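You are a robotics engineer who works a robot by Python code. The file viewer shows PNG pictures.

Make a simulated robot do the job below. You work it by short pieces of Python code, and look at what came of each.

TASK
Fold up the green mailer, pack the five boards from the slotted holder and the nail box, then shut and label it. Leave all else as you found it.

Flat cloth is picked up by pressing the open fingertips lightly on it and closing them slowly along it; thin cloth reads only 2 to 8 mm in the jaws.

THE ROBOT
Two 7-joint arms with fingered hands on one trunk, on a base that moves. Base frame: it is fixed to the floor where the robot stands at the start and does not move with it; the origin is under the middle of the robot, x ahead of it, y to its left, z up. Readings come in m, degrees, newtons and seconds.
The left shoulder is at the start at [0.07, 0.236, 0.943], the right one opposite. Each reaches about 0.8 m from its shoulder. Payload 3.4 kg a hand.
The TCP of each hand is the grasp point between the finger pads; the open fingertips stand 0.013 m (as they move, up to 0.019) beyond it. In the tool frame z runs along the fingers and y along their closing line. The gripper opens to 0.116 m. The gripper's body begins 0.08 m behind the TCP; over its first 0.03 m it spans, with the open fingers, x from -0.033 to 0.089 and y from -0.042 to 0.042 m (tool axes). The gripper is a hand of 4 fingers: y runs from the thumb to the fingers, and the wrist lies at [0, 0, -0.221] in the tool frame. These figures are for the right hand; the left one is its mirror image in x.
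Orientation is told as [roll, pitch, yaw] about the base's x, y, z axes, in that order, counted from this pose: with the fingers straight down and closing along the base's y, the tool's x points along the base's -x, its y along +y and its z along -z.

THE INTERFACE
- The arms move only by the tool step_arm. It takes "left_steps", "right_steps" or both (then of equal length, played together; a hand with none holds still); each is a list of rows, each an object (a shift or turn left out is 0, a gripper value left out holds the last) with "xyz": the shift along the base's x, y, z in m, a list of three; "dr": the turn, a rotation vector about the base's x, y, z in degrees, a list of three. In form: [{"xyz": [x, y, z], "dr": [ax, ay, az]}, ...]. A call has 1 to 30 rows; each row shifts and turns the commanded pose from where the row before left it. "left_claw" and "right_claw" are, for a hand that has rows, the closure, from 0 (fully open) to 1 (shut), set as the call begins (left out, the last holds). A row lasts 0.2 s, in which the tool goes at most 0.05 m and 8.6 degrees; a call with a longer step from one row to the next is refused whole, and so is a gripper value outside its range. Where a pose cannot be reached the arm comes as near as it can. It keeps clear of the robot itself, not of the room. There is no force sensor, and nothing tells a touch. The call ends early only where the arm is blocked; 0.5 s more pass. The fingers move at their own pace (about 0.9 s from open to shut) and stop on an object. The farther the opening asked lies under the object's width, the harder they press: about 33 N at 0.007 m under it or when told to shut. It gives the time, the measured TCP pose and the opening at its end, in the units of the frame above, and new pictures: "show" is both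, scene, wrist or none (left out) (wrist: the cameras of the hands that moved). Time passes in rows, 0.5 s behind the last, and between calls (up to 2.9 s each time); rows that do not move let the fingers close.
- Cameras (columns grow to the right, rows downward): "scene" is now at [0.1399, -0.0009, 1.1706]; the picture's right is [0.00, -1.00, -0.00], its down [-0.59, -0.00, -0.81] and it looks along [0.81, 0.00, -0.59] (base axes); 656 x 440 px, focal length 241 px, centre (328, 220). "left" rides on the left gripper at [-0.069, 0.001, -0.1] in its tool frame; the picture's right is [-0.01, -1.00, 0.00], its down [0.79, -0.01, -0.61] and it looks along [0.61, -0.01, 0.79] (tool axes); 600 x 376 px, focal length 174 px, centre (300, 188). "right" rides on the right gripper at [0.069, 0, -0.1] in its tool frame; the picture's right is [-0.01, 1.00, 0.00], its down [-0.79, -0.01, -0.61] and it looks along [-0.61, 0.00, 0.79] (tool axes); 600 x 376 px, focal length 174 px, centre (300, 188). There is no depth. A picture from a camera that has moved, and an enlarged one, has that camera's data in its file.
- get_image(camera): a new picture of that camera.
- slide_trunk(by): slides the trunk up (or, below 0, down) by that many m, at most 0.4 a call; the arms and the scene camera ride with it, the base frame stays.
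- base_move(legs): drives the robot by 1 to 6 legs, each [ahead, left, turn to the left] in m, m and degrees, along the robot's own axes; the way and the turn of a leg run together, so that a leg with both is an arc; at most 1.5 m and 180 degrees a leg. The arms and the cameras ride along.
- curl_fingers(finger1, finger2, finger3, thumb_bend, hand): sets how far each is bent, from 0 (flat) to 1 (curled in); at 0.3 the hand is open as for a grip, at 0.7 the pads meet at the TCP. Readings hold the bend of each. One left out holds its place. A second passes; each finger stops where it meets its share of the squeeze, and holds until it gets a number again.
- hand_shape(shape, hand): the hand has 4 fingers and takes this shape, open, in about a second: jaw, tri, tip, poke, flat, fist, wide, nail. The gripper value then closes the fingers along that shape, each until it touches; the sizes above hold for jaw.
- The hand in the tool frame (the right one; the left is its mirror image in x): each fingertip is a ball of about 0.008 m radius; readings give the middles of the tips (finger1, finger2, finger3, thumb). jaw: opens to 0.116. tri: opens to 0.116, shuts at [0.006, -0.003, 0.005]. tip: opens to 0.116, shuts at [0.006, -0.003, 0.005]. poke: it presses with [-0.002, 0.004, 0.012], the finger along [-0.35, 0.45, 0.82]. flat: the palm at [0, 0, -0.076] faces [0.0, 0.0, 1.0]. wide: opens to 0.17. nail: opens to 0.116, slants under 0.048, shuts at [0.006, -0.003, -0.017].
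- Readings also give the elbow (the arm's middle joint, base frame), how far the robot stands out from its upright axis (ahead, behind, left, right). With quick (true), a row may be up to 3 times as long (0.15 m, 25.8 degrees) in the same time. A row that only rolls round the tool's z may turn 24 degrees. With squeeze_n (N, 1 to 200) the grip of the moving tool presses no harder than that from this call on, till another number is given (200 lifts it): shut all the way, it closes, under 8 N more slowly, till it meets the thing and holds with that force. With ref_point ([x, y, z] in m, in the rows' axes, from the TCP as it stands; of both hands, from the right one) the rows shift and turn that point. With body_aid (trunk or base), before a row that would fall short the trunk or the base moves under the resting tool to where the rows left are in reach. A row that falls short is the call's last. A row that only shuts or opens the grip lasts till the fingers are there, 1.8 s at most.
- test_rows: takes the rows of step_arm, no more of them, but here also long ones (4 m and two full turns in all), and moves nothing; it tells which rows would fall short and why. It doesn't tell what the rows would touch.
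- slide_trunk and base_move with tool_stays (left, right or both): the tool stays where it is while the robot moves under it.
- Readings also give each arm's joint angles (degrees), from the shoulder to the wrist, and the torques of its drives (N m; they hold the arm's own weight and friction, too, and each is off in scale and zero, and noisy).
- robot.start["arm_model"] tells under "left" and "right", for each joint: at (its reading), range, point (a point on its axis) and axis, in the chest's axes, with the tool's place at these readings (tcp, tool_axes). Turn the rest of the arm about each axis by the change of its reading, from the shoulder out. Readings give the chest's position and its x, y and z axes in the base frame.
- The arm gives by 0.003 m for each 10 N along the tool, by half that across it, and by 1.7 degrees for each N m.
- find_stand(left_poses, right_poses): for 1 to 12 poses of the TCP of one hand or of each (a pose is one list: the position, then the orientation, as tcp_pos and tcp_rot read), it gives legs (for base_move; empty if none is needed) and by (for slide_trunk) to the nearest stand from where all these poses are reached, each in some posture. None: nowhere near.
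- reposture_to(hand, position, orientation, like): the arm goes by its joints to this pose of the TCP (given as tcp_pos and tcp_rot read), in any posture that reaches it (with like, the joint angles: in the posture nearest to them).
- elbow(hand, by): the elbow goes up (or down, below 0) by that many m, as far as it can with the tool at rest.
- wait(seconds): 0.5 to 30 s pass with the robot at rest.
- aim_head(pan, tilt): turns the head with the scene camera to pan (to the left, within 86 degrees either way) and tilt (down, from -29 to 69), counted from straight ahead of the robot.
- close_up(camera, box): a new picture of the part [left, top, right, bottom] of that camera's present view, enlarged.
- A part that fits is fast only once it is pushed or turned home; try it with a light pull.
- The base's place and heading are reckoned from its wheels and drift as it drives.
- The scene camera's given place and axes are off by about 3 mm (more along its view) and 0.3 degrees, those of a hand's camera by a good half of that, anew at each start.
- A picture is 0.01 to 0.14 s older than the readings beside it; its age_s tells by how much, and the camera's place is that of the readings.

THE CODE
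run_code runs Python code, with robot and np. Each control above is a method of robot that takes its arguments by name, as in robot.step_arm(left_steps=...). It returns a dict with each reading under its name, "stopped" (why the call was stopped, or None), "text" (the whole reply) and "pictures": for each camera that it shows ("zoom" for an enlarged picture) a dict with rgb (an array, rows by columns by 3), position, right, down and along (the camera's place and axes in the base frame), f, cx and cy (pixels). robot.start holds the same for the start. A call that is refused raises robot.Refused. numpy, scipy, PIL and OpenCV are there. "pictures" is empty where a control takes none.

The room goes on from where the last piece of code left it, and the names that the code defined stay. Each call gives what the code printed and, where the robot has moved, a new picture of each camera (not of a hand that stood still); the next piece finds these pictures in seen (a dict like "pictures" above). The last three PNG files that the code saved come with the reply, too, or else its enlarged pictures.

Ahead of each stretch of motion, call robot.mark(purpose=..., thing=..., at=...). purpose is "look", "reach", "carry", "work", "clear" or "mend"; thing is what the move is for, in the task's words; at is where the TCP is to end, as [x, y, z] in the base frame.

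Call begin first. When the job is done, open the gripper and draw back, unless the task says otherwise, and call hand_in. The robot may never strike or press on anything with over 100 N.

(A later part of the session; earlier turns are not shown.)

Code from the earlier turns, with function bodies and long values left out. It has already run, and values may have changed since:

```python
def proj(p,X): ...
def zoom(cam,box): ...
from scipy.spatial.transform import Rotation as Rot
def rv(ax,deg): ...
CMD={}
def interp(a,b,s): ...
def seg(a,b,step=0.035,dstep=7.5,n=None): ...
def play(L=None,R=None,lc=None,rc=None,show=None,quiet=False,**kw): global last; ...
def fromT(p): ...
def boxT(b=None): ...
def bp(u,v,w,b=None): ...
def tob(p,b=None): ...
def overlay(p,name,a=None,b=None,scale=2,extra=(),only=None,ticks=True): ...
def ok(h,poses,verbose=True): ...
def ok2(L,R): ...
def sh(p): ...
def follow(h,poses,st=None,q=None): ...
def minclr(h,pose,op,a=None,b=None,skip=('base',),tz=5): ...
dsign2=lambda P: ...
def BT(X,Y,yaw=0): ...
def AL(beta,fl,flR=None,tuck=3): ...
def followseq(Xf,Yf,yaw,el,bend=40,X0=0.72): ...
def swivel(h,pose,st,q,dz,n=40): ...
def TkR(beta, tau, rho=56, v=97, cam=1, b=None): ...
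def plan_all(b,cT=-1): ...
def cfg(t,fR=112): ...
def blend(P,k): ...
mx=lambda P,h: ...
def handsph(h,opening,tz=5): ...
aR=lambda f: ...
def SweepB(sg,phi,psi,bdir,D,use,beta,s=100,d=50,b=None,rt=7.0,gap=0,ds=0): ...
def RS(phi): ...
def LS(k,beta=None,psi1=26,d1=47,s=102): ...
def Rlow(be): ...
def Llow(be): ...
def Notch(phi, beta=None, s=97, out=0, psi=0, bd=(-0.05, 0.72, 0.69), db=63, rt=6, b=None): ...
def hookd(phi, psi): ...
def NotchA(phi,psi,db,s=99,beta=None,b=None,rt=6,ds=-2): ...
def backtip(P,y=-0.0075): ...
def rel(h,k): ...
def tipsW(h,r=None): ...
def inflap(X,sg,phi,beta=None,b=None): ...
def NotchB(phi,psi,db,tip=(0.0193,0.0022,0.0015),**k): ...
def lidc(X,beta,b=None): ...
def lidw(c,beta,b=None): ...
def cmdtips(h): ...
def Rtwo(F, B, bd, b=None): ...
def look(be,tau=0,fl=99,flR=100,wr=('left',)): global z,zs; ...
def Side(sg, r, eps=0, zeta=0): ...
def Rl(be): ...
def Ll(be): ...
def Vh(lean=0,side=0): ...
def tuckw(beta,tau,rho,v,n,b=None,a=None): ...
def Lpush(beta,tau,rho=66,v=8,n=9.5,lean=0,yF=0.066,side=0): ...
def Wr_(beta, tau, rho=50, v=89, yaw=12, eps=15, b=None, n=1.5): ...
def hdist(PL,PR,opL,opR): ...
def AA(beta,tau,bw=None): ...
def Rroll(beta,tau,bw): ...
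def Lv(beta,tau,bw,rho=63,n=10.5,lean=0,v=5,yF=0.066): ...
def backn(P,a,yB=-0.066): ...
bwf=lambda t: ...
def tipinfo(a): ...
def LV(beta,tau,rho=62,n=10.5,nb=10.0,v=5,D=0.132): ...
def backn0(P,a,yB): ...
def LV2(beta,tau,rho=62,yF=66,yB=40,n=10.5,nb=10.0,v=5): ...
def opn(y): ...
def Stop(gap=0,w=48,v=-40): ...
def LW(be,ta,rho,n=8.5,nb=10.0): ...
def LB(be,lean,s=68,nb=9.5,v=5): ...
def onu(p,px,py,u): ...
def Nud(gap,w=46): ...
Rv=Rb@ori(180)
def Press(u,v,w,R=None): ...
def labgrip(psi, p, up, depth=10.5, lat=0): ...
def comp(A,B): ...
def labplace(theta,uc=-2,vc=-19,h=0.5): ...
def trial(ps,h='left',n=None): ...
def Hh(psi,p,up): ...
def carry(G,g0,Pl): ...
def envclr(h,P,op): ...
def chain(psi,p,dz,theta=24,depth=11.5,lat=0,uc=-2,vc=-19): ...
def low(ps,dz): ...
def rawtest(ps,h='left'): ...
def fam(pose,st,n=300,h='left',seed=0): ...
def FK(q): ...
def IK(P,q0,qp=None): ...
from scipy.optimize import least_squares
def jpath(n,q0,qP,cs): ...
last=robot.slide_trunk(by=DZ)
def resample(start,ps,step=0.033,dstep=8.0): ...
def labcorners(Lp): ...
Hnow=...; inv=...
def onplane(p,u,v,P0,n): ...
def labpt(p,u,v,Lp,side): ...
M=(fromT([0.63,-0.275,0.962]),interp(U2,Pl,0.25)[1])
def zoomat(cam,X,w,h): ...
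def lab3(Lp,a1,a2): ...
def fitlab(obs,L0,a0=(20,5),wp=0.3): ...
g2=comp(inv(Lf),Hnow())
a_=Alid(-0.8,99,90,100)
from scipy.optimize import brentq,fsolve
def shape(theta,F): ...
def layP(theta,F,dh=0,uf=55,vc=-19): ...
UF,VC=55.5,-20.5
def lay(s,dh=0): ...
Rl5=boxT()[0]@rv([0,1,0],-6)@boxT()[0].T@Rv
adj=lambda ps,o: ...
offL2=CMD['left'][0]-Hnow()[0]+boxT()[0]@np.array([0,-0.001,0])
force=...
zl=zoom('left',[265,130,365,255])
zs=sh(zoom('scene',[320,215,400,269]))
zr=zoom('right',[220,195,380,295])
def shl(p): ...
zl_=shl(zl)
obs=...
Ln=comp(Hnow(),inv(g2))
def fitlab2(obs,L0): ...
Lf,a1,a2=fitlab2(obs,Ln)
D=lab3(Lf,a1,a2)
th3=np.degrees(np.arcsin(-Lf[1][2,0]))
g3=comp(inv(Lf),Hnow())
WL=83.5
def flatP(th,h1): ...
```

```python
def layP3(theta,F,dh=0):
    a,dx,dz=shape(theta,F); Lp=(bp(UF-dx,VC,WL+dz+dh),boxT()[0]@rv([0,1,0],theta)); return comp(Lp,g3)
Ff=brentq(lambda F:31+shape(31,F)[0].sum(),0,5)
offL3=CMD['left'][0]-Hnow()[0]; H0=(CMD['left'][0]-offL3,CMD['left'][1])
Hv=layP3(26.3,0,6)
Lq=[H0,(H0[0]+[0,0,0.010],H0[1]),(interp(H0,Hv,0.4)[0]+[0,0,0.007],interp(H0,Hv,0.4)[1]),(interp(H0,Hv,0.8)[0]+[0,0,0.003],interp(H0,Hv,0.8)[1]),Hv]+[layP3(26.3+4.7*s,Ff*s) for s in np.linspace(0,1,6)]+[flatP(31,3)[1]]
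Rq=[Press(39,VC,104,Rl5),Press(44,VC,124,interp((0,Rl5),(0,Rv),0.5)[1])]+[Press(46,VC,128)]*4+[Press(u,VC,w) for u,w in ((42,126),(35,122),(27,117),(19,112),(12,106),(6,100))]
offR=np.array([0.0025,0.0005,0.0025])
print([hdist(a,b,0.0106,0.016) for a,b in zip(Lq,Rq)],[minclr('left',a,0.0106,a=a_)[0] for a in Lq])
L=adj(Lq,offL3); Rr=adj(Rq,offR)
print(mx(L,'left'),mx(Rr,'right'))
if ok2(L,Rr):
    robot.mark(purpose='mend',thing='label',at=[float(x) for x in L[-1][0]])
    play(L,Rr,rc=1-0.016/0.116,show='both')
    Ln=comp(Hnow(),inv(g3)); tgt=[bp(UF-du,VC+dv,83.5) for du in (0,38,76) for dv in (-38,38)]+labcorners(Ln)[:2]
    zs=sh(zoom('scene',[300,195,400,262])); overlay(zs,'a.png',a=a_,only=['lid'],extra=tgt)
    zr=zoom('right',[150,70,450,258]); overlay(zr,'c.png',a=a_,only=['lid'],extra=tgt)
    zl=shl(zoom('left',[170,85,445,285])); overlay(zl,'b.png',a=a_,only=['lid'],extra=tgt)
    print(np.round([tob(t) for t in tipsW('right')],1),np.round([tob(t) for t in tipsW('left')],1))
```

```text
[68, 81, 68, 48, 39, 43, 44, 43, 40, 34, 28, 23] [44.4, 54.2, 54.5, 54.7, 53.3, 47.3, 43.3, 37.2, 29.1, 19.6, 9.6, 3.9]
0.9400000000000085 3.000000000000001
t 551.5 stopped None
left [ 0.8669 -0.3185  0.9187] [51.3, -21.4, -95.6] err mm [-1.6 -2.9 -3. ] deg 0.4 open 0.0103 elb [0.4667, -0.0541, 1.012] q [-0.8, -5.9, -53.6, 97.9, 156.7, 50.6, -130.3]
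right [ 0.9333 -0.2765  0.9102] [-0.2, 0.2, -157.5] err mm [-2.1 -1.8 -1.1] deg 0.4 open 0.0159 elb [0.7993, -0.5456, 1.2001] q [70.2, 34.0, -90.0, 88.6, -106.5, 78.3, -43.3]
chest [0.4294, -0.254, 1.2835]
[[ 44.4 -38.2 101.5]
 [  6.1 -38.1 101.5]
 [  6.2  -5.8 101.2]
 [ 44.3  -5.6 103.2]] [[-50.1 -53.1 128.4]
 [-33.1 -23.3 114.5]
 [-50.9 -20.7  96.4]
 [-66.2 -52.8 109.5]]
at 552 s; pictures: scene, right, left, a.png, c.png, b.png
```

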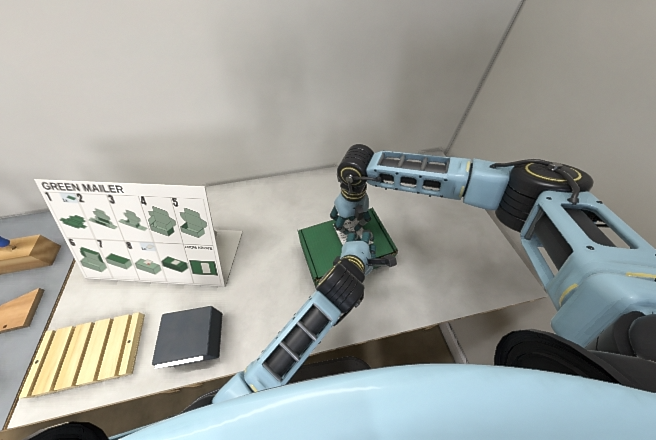

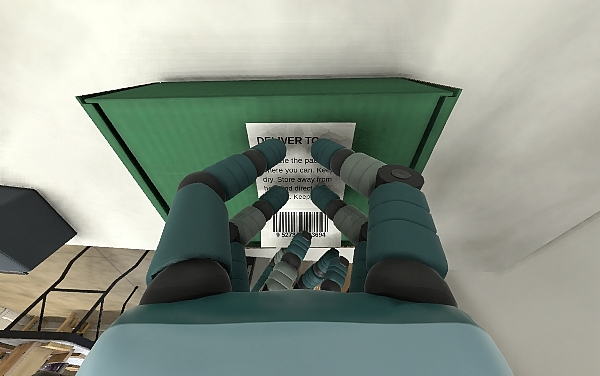

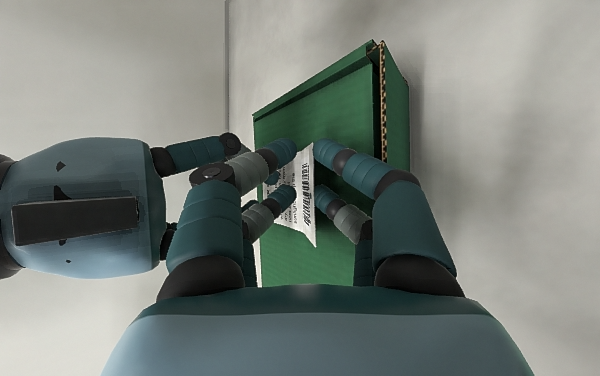

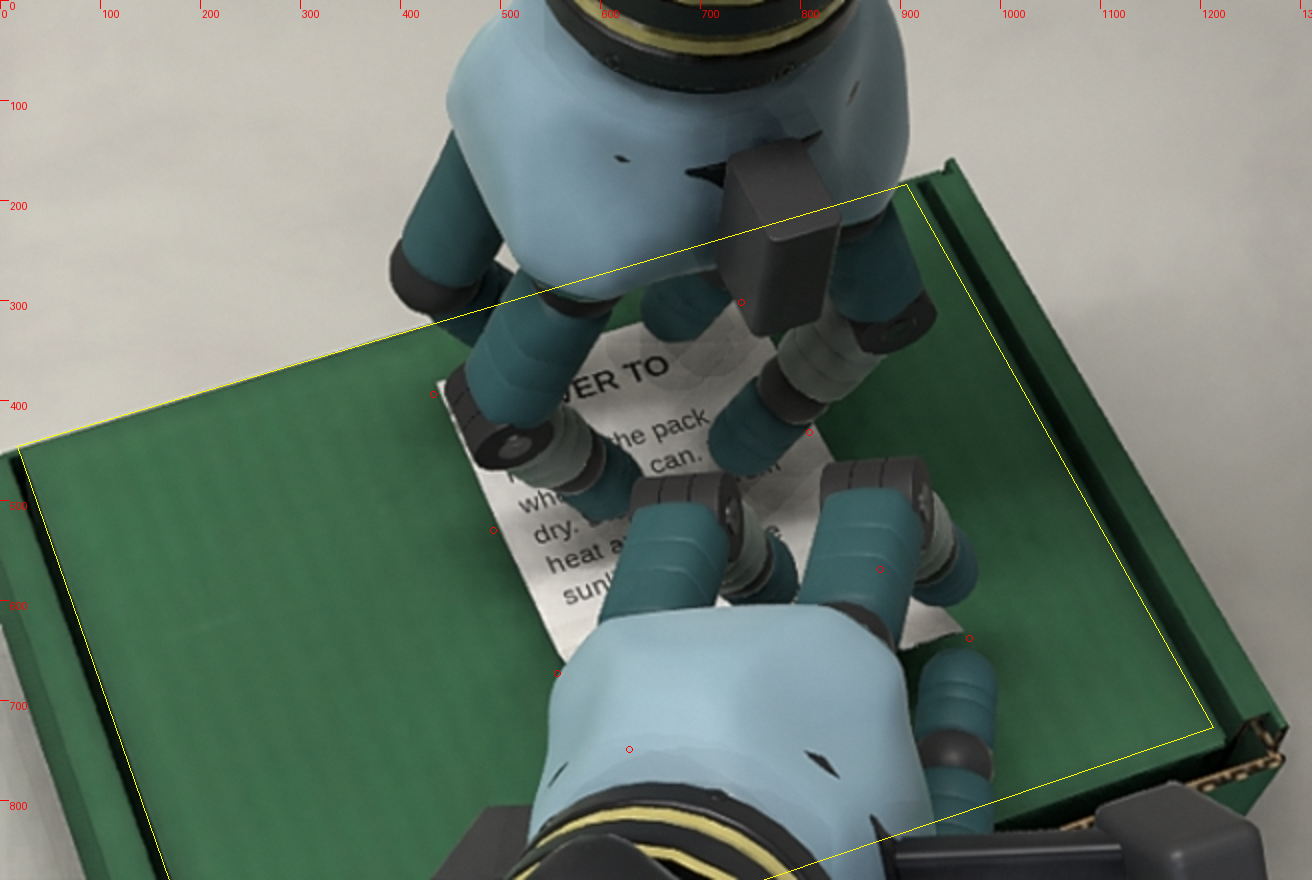

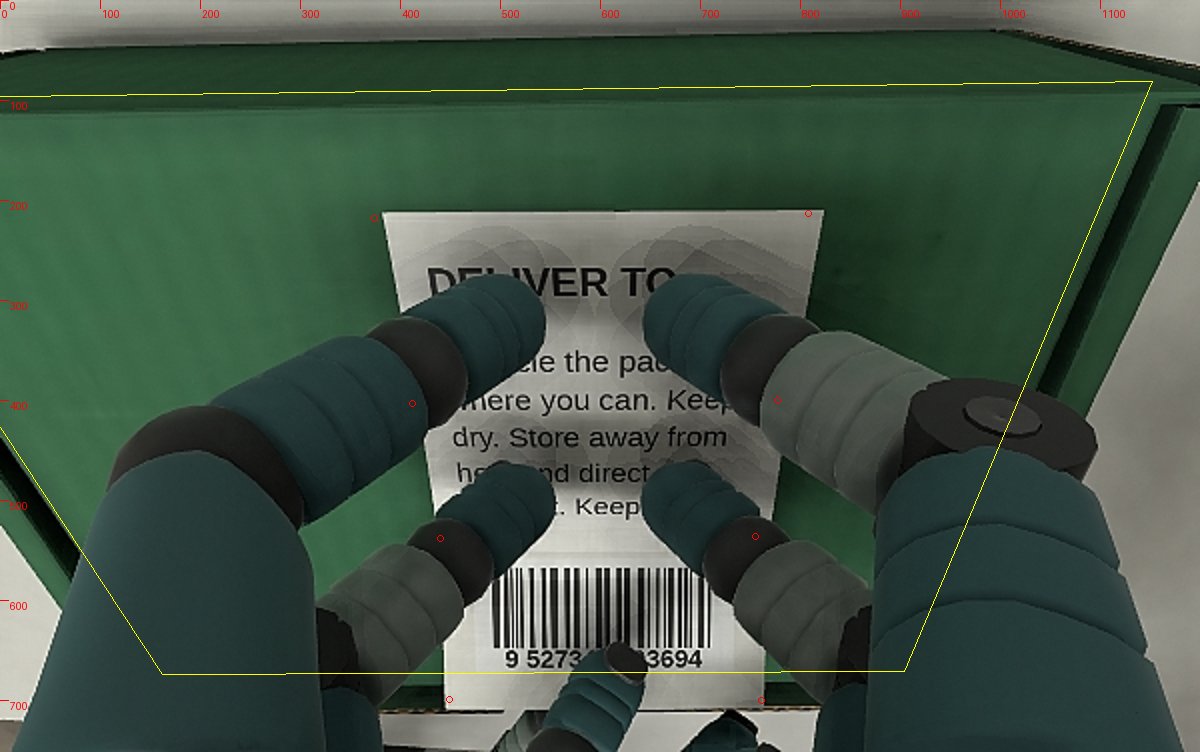

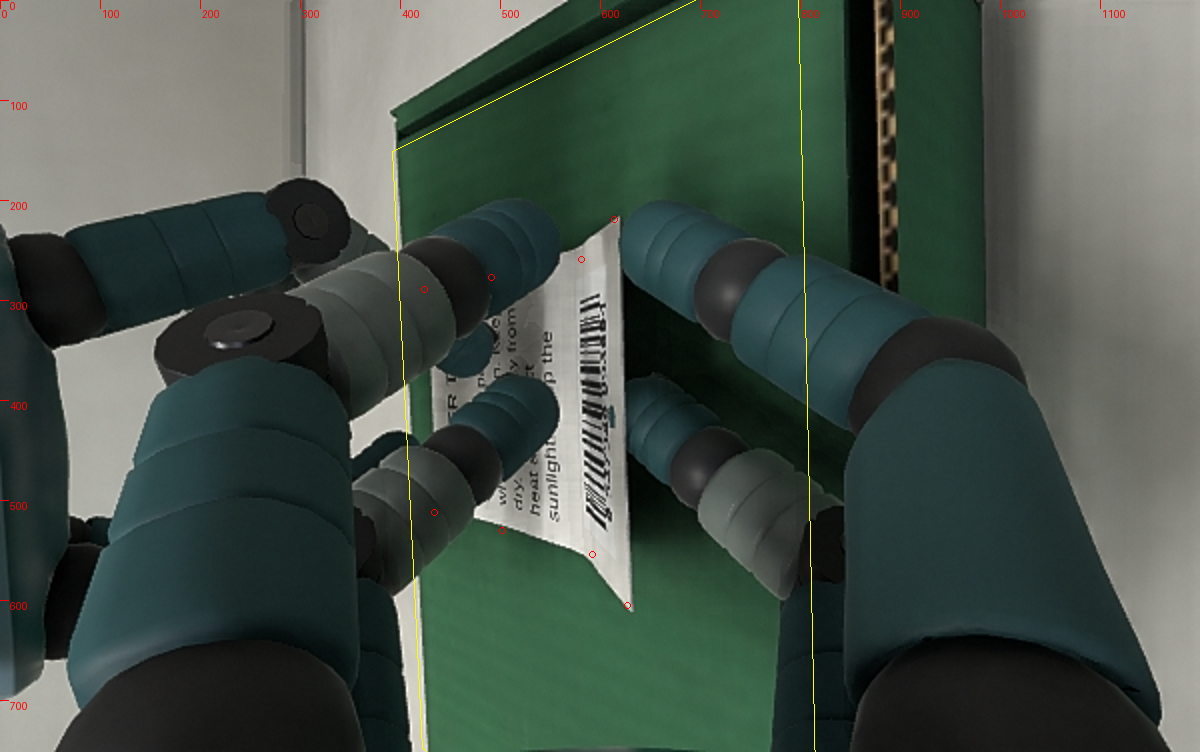

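```python
tq0=np.array(last['right_joint torques']); tl0=np.array(last['left_joint torques'])
Rb_=boxT()[0]
Lc=(CMD['left'][0]+Rb_@np.array([-0.004,0.001,-0.001]),CMD['left'][1])
Rq=[Press(3,VC,97),Press(2,VC,93),Press(2,VC,88),Press(2,VC,83),Press(2,VC,79),Press(2,VC,79),Press(2,VC,79)]
offR=CMD['right'][0]-Hnow('right')[0]+np.array([0,0,-0.0]); print(offR)
Rr=adj(Rq,np.array([0.0025,0.001,0.002]))
if ok2([Lc],Rr):
    robot.mark(purpose='work',thing='label',at=[float(x) for x in Rr[-1][0]])
    play([Lc],Rr,show='both')
    print('F',force('right',np.array(last['right_joint torques'])-tq0),force('left',np.array(last['left_joint torques'])-tl0))
    print(np.round([tob(t) for t in tipsW('right')],1),np.round([tob(t) for t in tipsW('left')],1),last['left_fingertips'])
    zr=zoom('right',[150,70,450,258]); overlay(zr,'c.png',a=a_,only=['lid'],extra=tgt)
    zl=shl(zoom('left',[240,125,380,255])); overlay(zl,'b.png',a=a_,only=[],extra=tgt)
```

```text
[0.0021 0.0018 0.0011]
t 553.2 stopped None
left [ 0.863  -0.3193  0.9165] [51.0, -21.4, -95.5] err mm [-1.4 -3.  -4.2] deg 0.2 open 0.0103 elb [0.4666, -0.0537, 1.013] q [-1.0, -5.7, -53.7, 97.8, 156.9, 50.6, -130.2]
right [ 0.929  -0.2755  0.8981] [-0.2, 0.9, -157.4] err mm [-2.7  0.3  8.3] deg 0.9 open 0.0171 elb [0.7979, -0.54, 1.193] q [68.8, 33.6, -90.7, 87.9, -108.0, 76.5, -43.1]
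chest [0.4261, -0.2561, 1.2831]
F [  2.2   0.5 -24. ] [-3.9  5.9  3.3]
[[ 40.6 -34.8  91.6]
 [  2.1 -34.7  89.6]
 [  1.9  -2.7  89.5]
 [ 40.4  -3.9  90.3]] [[-53.9 -52.4 126.2]
 [-37.  -22.6 112.3]
 [-54.9 -19.9  94.3]
 [-70.1 -52.1 107.3]] [[-0.0187, 0.0124, 0.004], [0.0183, 0.0126, 0.0049], [0.0192, -0.0129, 0.0036], [-0.0187, -0.0124, 0.0055]]
at 553 s; pictures: scene, right, left, c.png, b.png
```

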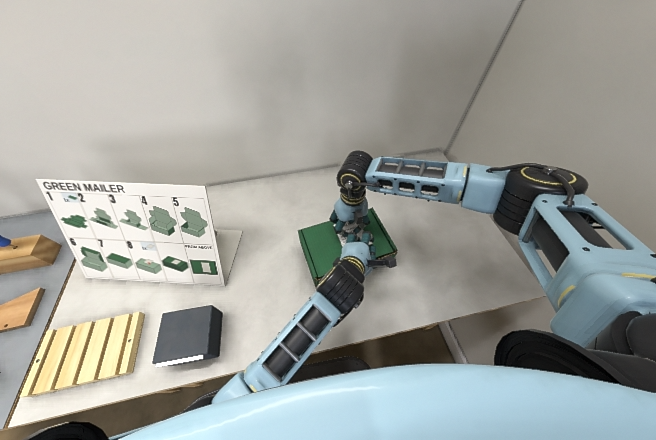

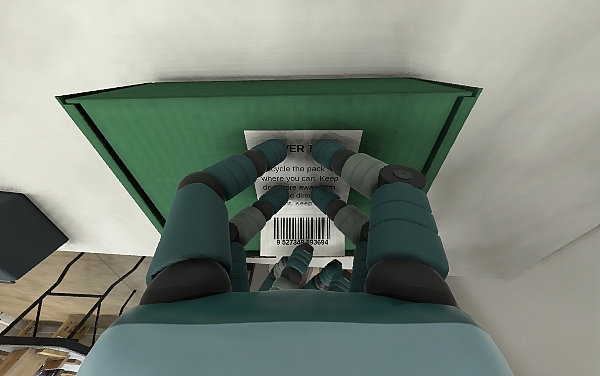

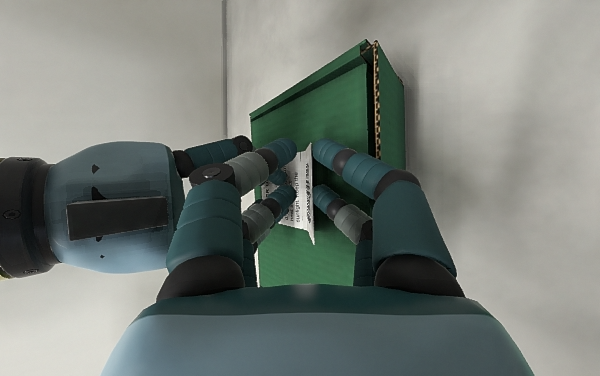

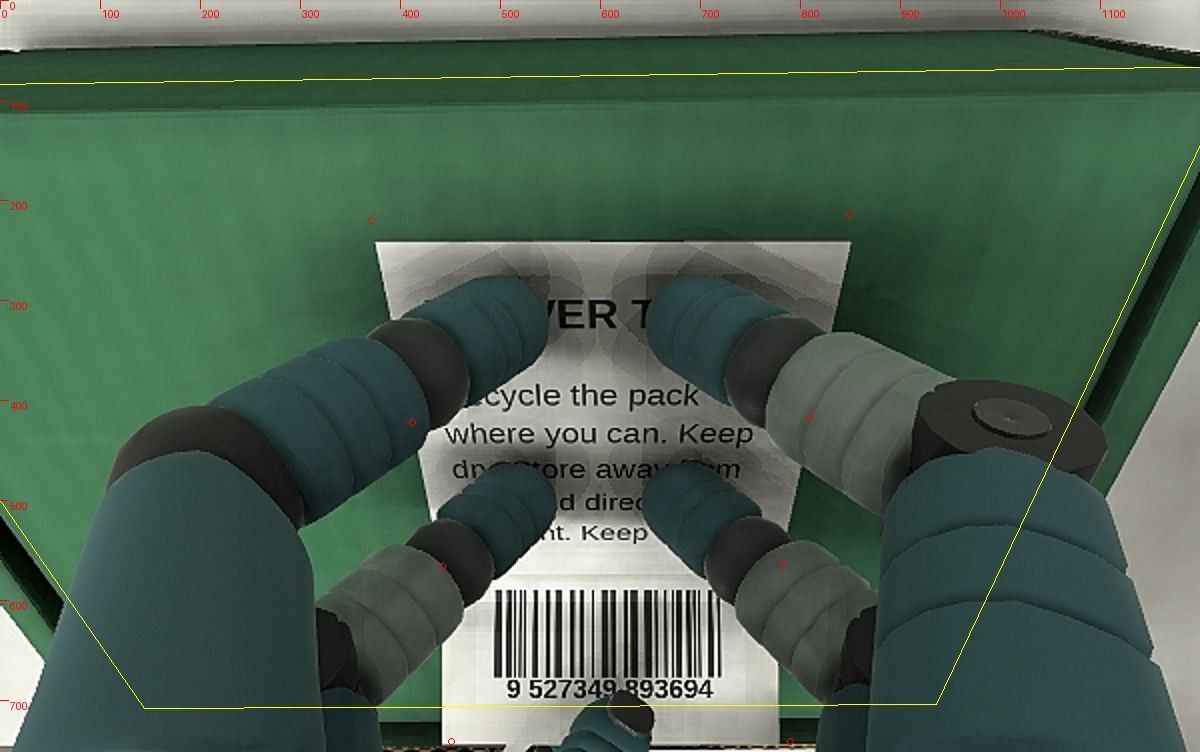

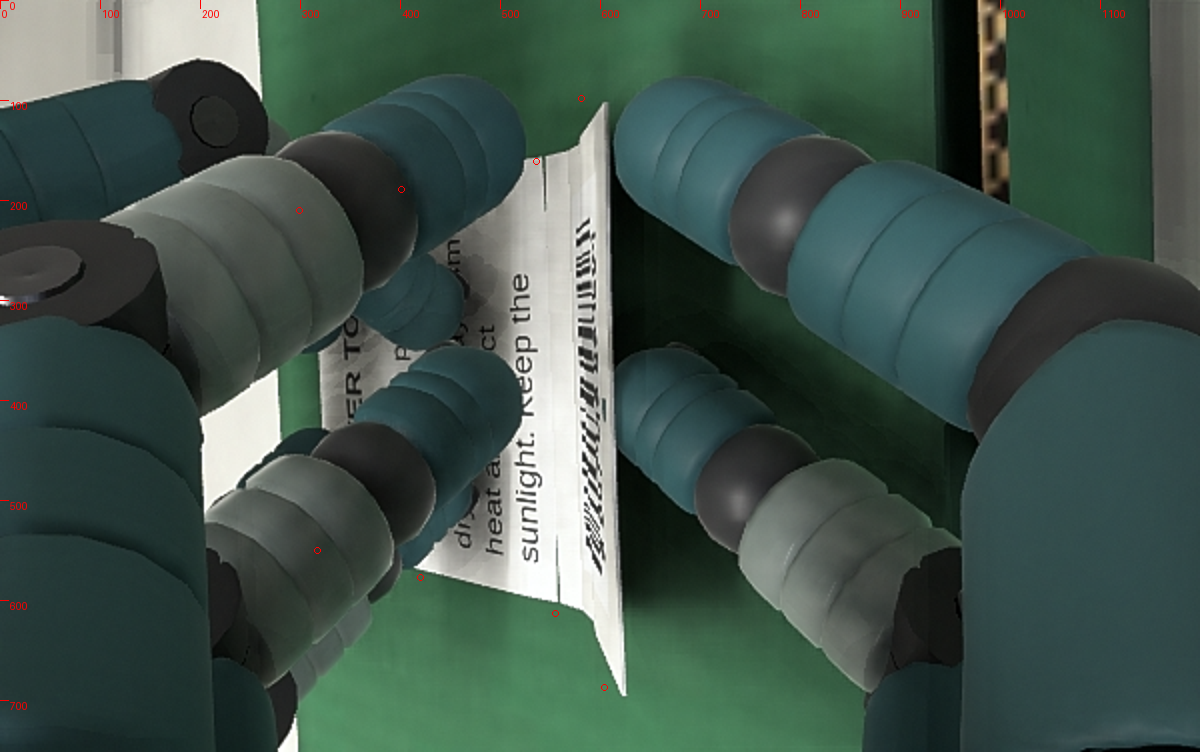

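```python
P0=CMD['left']
L=[(P0[0]+Rb_@np.array(d)/1000,P0[1]) for d in ((-4,0,1.5),(-10,0,4),(-18,0,8))]
if ok('left',L):
    robot.mark(purpose='clear',thing='label',at=[float(x) for x in L[-1][0]])
    play(L,None,show='both')
    print('F',force('right',np.array(last['right_joint torques'])-tq0),force('left',np.array(last['left_joint torques'])-tl0))
    print(np.round([tob(t) for t in tipsW('right')],1),np.round([tob(t) for t in tipsW('left')],1),last['left_fingertips'])
    zr=zoom('right',[150,100,450,288]); overlay(zr,'c.png',a=a_,only=['lid'],extra=tgt)
    zl=shl(zoom('left',[240,125,380,255])); overlay(zl,'b.png',a=a_,only=[],extra=tgt)
```

```text
t 554.4 stopped None
left [ 0.8435 -0.3249  0.9258] [51.0, -21.4, -95.5] err mm [-4.3 -1.7 -2.9] deg 0.2 open 0.0104 elb [0.4557, -0.0583, 1.0131] q [-3.4, -5.2, -55.6, 101.1, 154.4, 52.6, -129.4]
right [ 0.93   -0.2756  0.8996] [-0.1, 1.1, -157.4] err mm [-1.7  0.2  9.8] deg 1.1 open 0.0153 elb [0.7973, -0.543, 1.1932] q [68.9, 33.4, -90.7, 87.7, -108.1, 76.4, -43.1]
chest [0.4252, -0.2551, 1.2838]
F [ -1.8   1.3 -21.9] [ 0.3 -0.2 -1. ]
[[ 40.9 -34.7  90.5]
 [  3.2 -34.8  91.4]
 [  3.1  -3.8  90.1]
 [ 40.   -4.5  91.9]] [[-74.1 -50.  135.5]
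 [-57.1 -20.2 121.6]
 [-72.9 -17.4 106.4]
 [-90.3 -49.7 116.6]] [[-0.0187, 0.0124, 0.004], [0.0183, 0.0126, 0.0049], [0.0192, -0.0094, 0.0031], [-0.0187, -0.0124, 0.0055]]
at 554 s; pictures: scene, left, c.png, b.png
```

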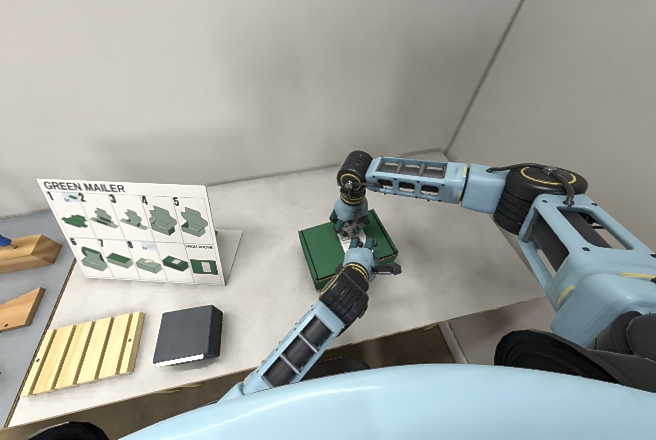

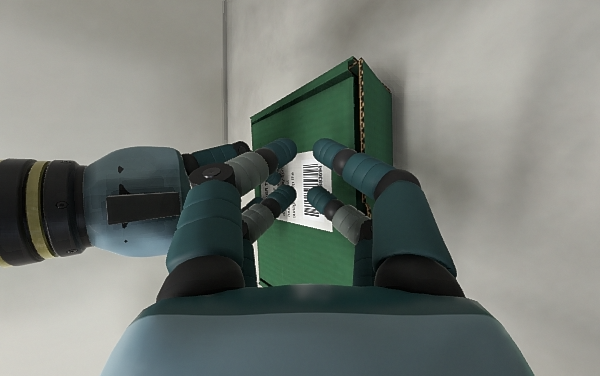

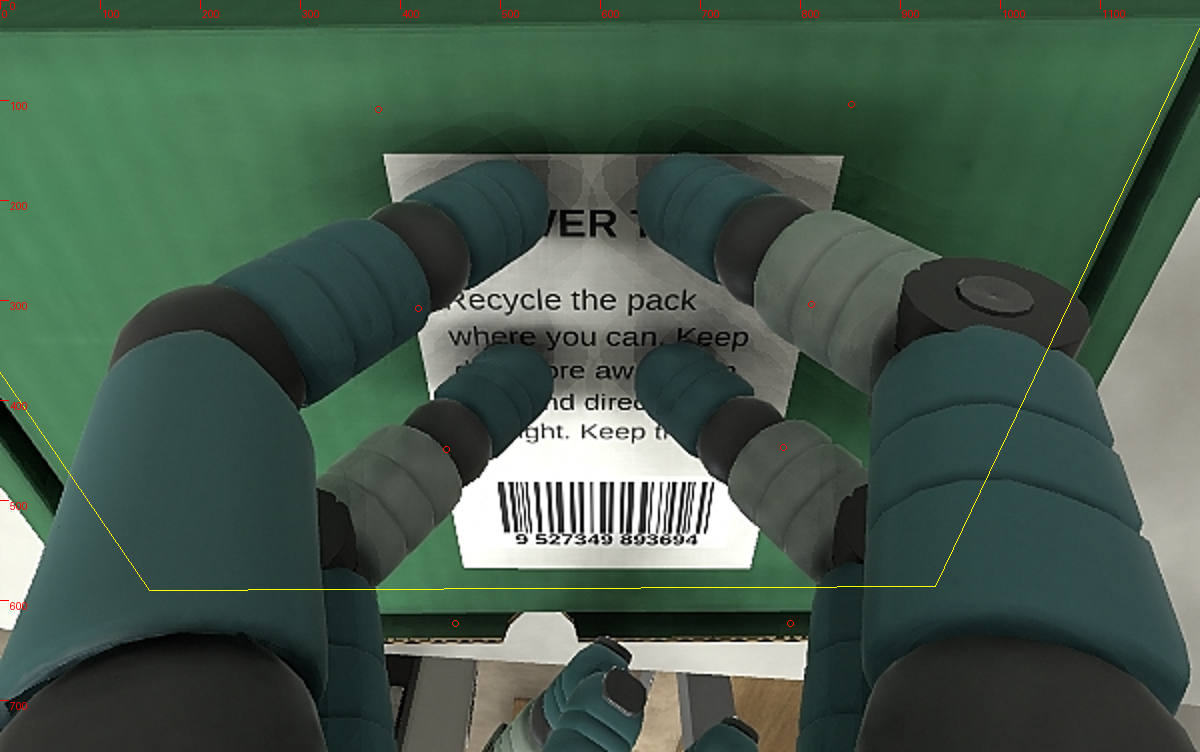

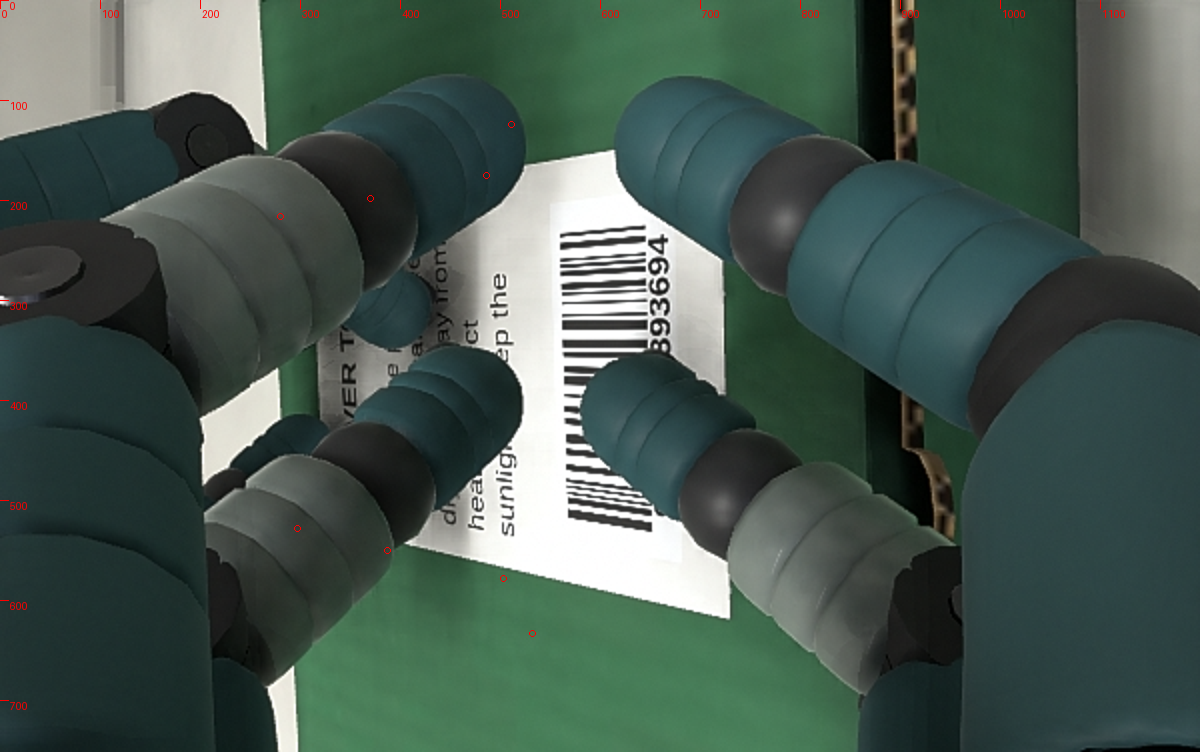

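```python
P0=CMD['left']
Pk1=(P0[0]+Rb_@np.array([-0.035,0.075,0.055]),interp(P0,M,0.35)[1]); Pk2=(fromT([0.63,-0.30,0.99]),interp(P0,M,0.75)[1])
L1=seg(P0,Pk1,n=4); L2=seg(Pk1,Pk2,n=5)
oR=np.array([0.0025,0.001,0.002])
R1=adj([Press(2,VC,92),Press(0,VC,104),Press(-14,VC,108),Press(-36,VC,103)],oR)
R2=adj([Press(-46,VC,97),Press(-46,VC,92),Press(-46,VC,87),Press(-46,VC,83),Press(-46,VC,80),Press(-46,VC,80),Press(-46,VC,80)],oR)
print([hdist(a,b,0.0106,0.016) for a,b in zip(L1,R1)],[hdist(a,b,0.116,0.016) for a,b in zip(L2,R2)],[minclr('left',a,0.116,a=a_)[0] for a in [Pk1]+L2],mx(L1+L2,'left'),np.linalg.norm(L2[1][0]-L2[0][0]))
print(envclr('left',Pk2,0.116), dsign2(Pk2[0]))
if ok2(L1+L2,R1+R2):
    robot.mark(purpose='work',thing='label',at=[float(x) for x in R2[-1][0]])
    play(L1,R1,quiet=True)
    tq0=np.array(last['right_joint torques'])
    play(L2,R2,lc=0.0,show='both')
    print('F',force('right',np.array(last['right_joint torques'])-tq0))
    print(np.round([tob(t) for t in tipsW('right')],1))
    zr=zoom('right',[150,20,450,208]); overlay(zr,'c.png',a=a_,only=['lid'],extra=tgt[:6])
    zs=sh(zoom('scene',[280,195,415,295])); overlay(zs,'a.png',a=a_,only=['lid'],extra=tgt[:6])
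```

```text
[46, 53, 50, 49] [44, 79, 114, 150, 183] [45.7, 49.0, 53.0, 69.2, 94.6, 117.6] 2.984013828976878 0.035293736915206195
{'disp': (142, 'body'), 'bar': (147, 'body'), 'table': (115, 'f3tip'), 'holder': (317, 'wrist'), 'label': (150, 'body')} [0.2526]
t 558.6 stopped None
left [ 0.6855 -0.123   0.9869] [73.3, -8.7, -106.1] err mm [-1.5 -1.1 -3.1] deg 0.2 open 0.1148 elb [0.2677, 0.1412, 1.1315] q [-48.9, 45.7, -33.6, 142.1, 105.9, 23.2, -92.9]
right [ 0.8845 -0.2924  0.8992] [0.1, 0.8, -157.7] err mm [-3.   1.9  8.4] deg 0.9 open 0.0161 elb [0.7882, -0.5716, 1.1968] q [67.3, 40.2, -92.1, 100.9, -111.3, 76.8, -35.9]
chest [0.4258, -0.2535, 1.284]
F [  1.5   2.  -18.6]
[[ -7.5 -33.1  90.4]
 [-45.1 -34.5  90.6]
 [-45.3  -1.6  89.7]
 [ -6.6  -1.5  91.1]]
at 559 s; pictures: scene, right, left, c.png, a.png
```

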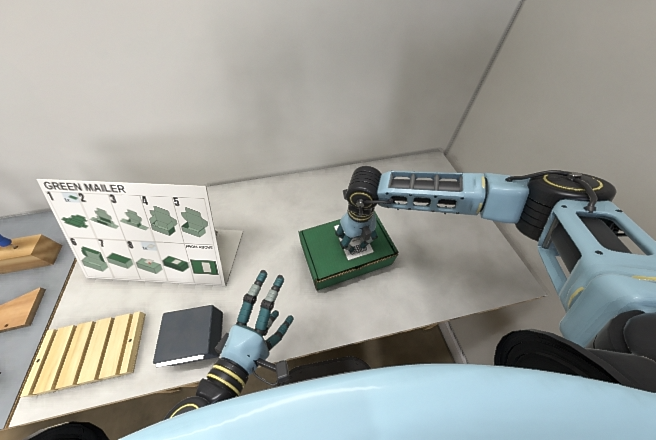

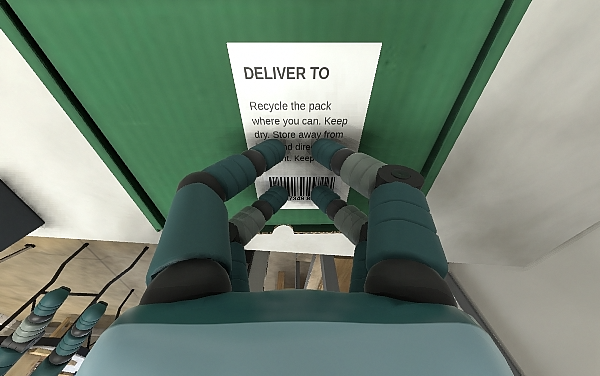

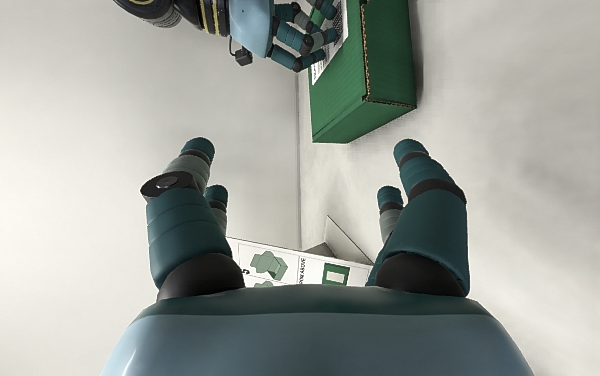

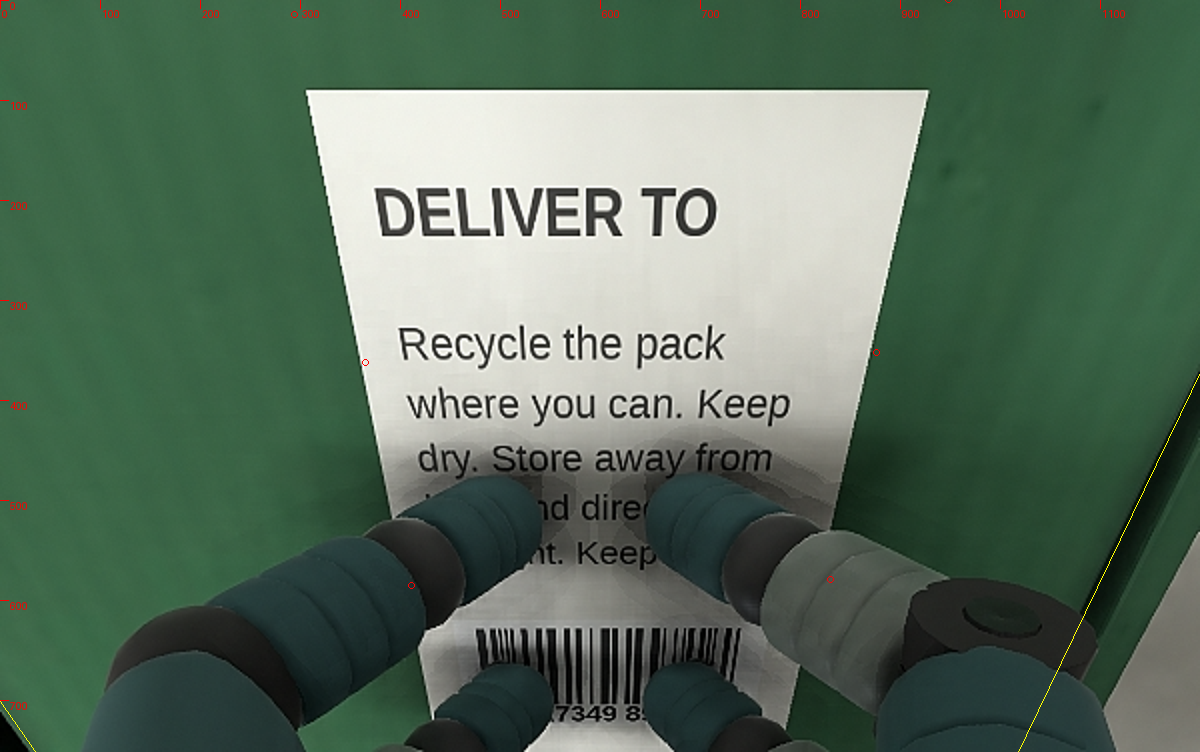

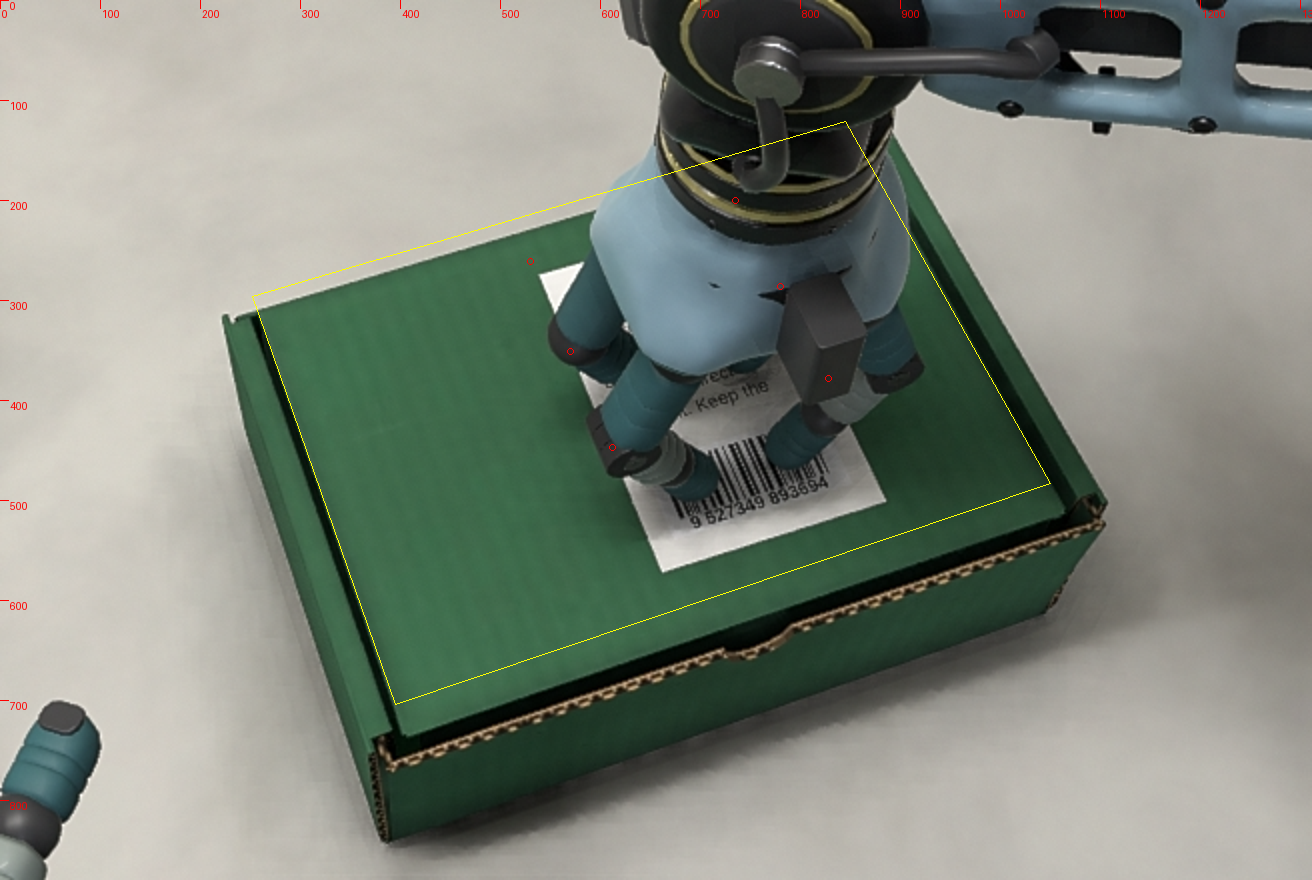

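```python
Rl3=interp((0,Rv),(0,Rl5),0.5)[1]
R3=adj([Press(-46,VC,80,Rl3),Press(-46,VC,80,Rl5),Press(-46,VC,79.5,Rl5)],oR)
R4=adj([Press(-46,VC,90,Rl5),Press(-42,VC,103,Rl5),Press(-12,VC,108,Rl5),Press(20,VC,106,Rl5),Press(31,VC,99,Rl5),Press(31,VC,92,Rl5),Press(31,VC,86,Rl5),Press(31,VC,82,Rl5),Press(31,VC,79.5,Rl5),Press(31,VC,79.5,Rl5)],oR)
if ok('right',R3+R4):
    robot.mark(purpose='work',thing='label',at=[float(x) for x in R3[-1][0]])
    play(None,R3,quiet=True)
    print('F near',force('right',np.array(last['right_joint torques'])-tq0),np.round([tob(t) for t in tipsW('right')],1).tolist())
    robot.mark(purpose='work',thing='label',at=[float(x) for x in R4[-1][0]])
    play(None,R4,show='both')
    print('F far',force('right',np.array(last['right_joint torques'])-np.array([12.75,-0.72,6.12,0.95,0,-0.06,-0.08])),np.round([tob(t) for t in tipsW('right')],1).tolist())
    zr=zoom('right',[150,100,450,288]); overlay(zr,'c.png',a=a_,only=[],extra=[])
    zl=zoom('left',[270,0,440,150]); overlay(zl,'b.png',only=[])
```

```text
F near [  0.4   0.6 -19. ] [[-9.0, -33.5, 92.0], [-46.6, -34.6, 89.5], [-46.4, -2.5, 89.0], [-8.2, -2.2, 92.8]]
t 562.1 stopped None
left [ 0.6861 -0.1216  0.9868] [73.3, -8.7, -106.1] err mm [-0.9  0.3 -3.2] deg 0.2 open 0.1148 elb [0.2667, 0.1416, 1.1351] q [-49.0, 45.7, -33.6, 142.1, 105.8, 23.2, -92.8]
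right [ 0.9553 -0.2626  0.9014] [-0.1, 5.7, -157.4] err mm [-2.6  2.2  9.1] deg 0.3 open 0.0158 elb [0.8005, -0.5359, 1.1922] q [68.7, 31.9, -89.8, 84.8, -111.3, 73.4, -43.9]
chest [0.4251, -0.2541, 1.2843]
F far [  0.6   0.6 -21.8] [[69.7, -33.9, 94.7], [32.0, -33.7, 91.6], [32.2, -1.6, 91.2], [70.4, -1.2, 95.1]]
at 562 s; pictures: scene, right, c.png, b.png
```

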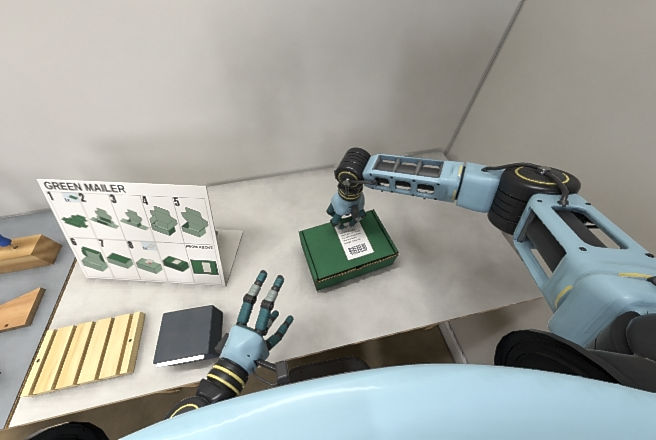

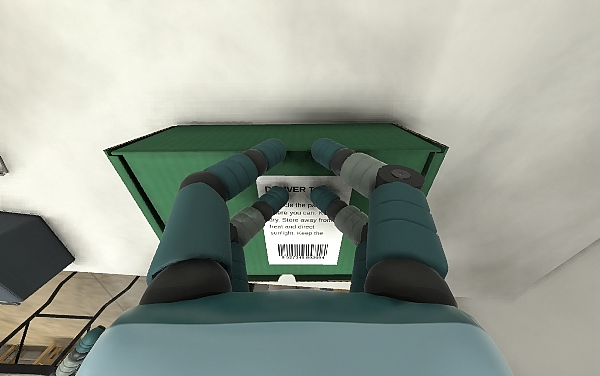

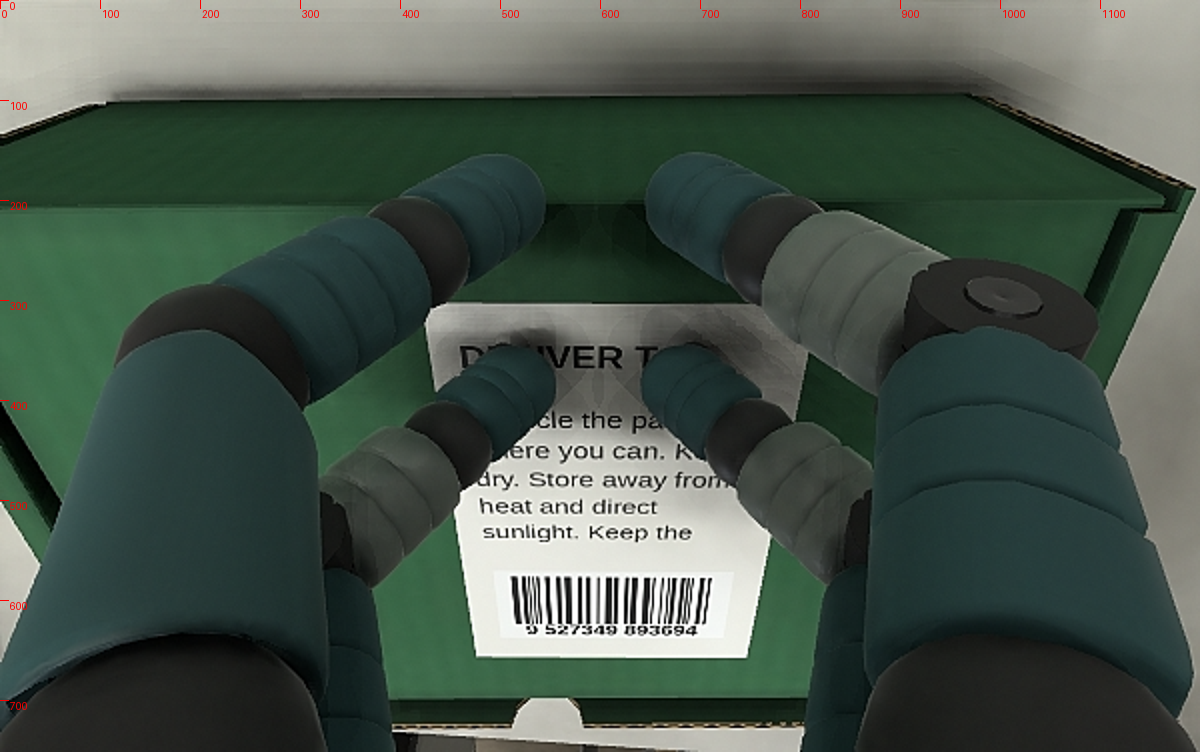

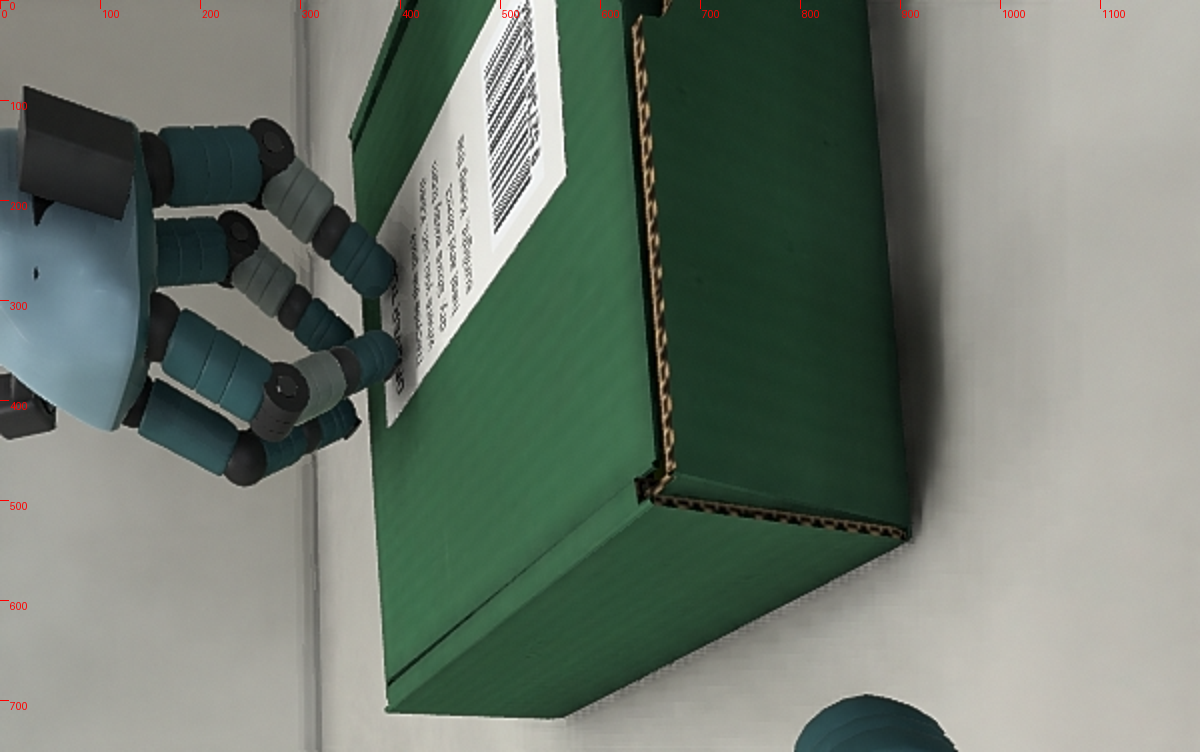

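```python
R5=adj([Press(31,VC,91,Rl5),Press(31,VC,108,Rl5)],oR)
R6=seg(R5[-1],Press(20,-85,215,Rl5),step=0.03)
print([(x[1],x[2]) for x in follow('right',R5+R6)][-1])
if ok('right',R5+R6):
    robot.mark(purpose='clear',thing='label',at=[float(x) for x in R6[-1][0]])
    play(None,R5,quiet=True)
    play(None,R6,rc=0.0,show='both')
    zs=sh(zoom('scene',[282,197,417,297])); overlay(zs,'a.png',only=[])
    zl=zoom('left',[270,0,440,150]); overlay(zl,'b.png',only=[])
    zw=zoom('scene',[0,170,290,400]); overlay(zw,'c.png',only=[],ticks=False)
```

```text
(array([ 0.6  , -0.785,  1.25 ]), np.float64(0.035))
t 565.0 stopped None
left [ 0.6879 -0.1222  0.9869] [73.2, -8.7, -106.1] err mm [ 0.9 -0.3 -3.1] deg 0.3 open 0.1148 elb [0.2674, 0.1438, 1.1335] q [-49.1, 45.9, -33.6, 142.5, 106.2, 23.4, -93.2]
right [ 0.9684 -0.3319  1.0233] [-0.2, 6.0, -157.5] err mm [-1.8 -2.4 -2.5] deg 0.3 open 0.1151 elb [0.7887, -0.6043, 1.2504] q [80.2, 47.7, -84.4, 99.2, -100.7, 84.7, -48.2]
chest [0.4286, -0.255, 1.2835]
at 565 s; pictures: scene, right, a.png, b.png, c.png
```

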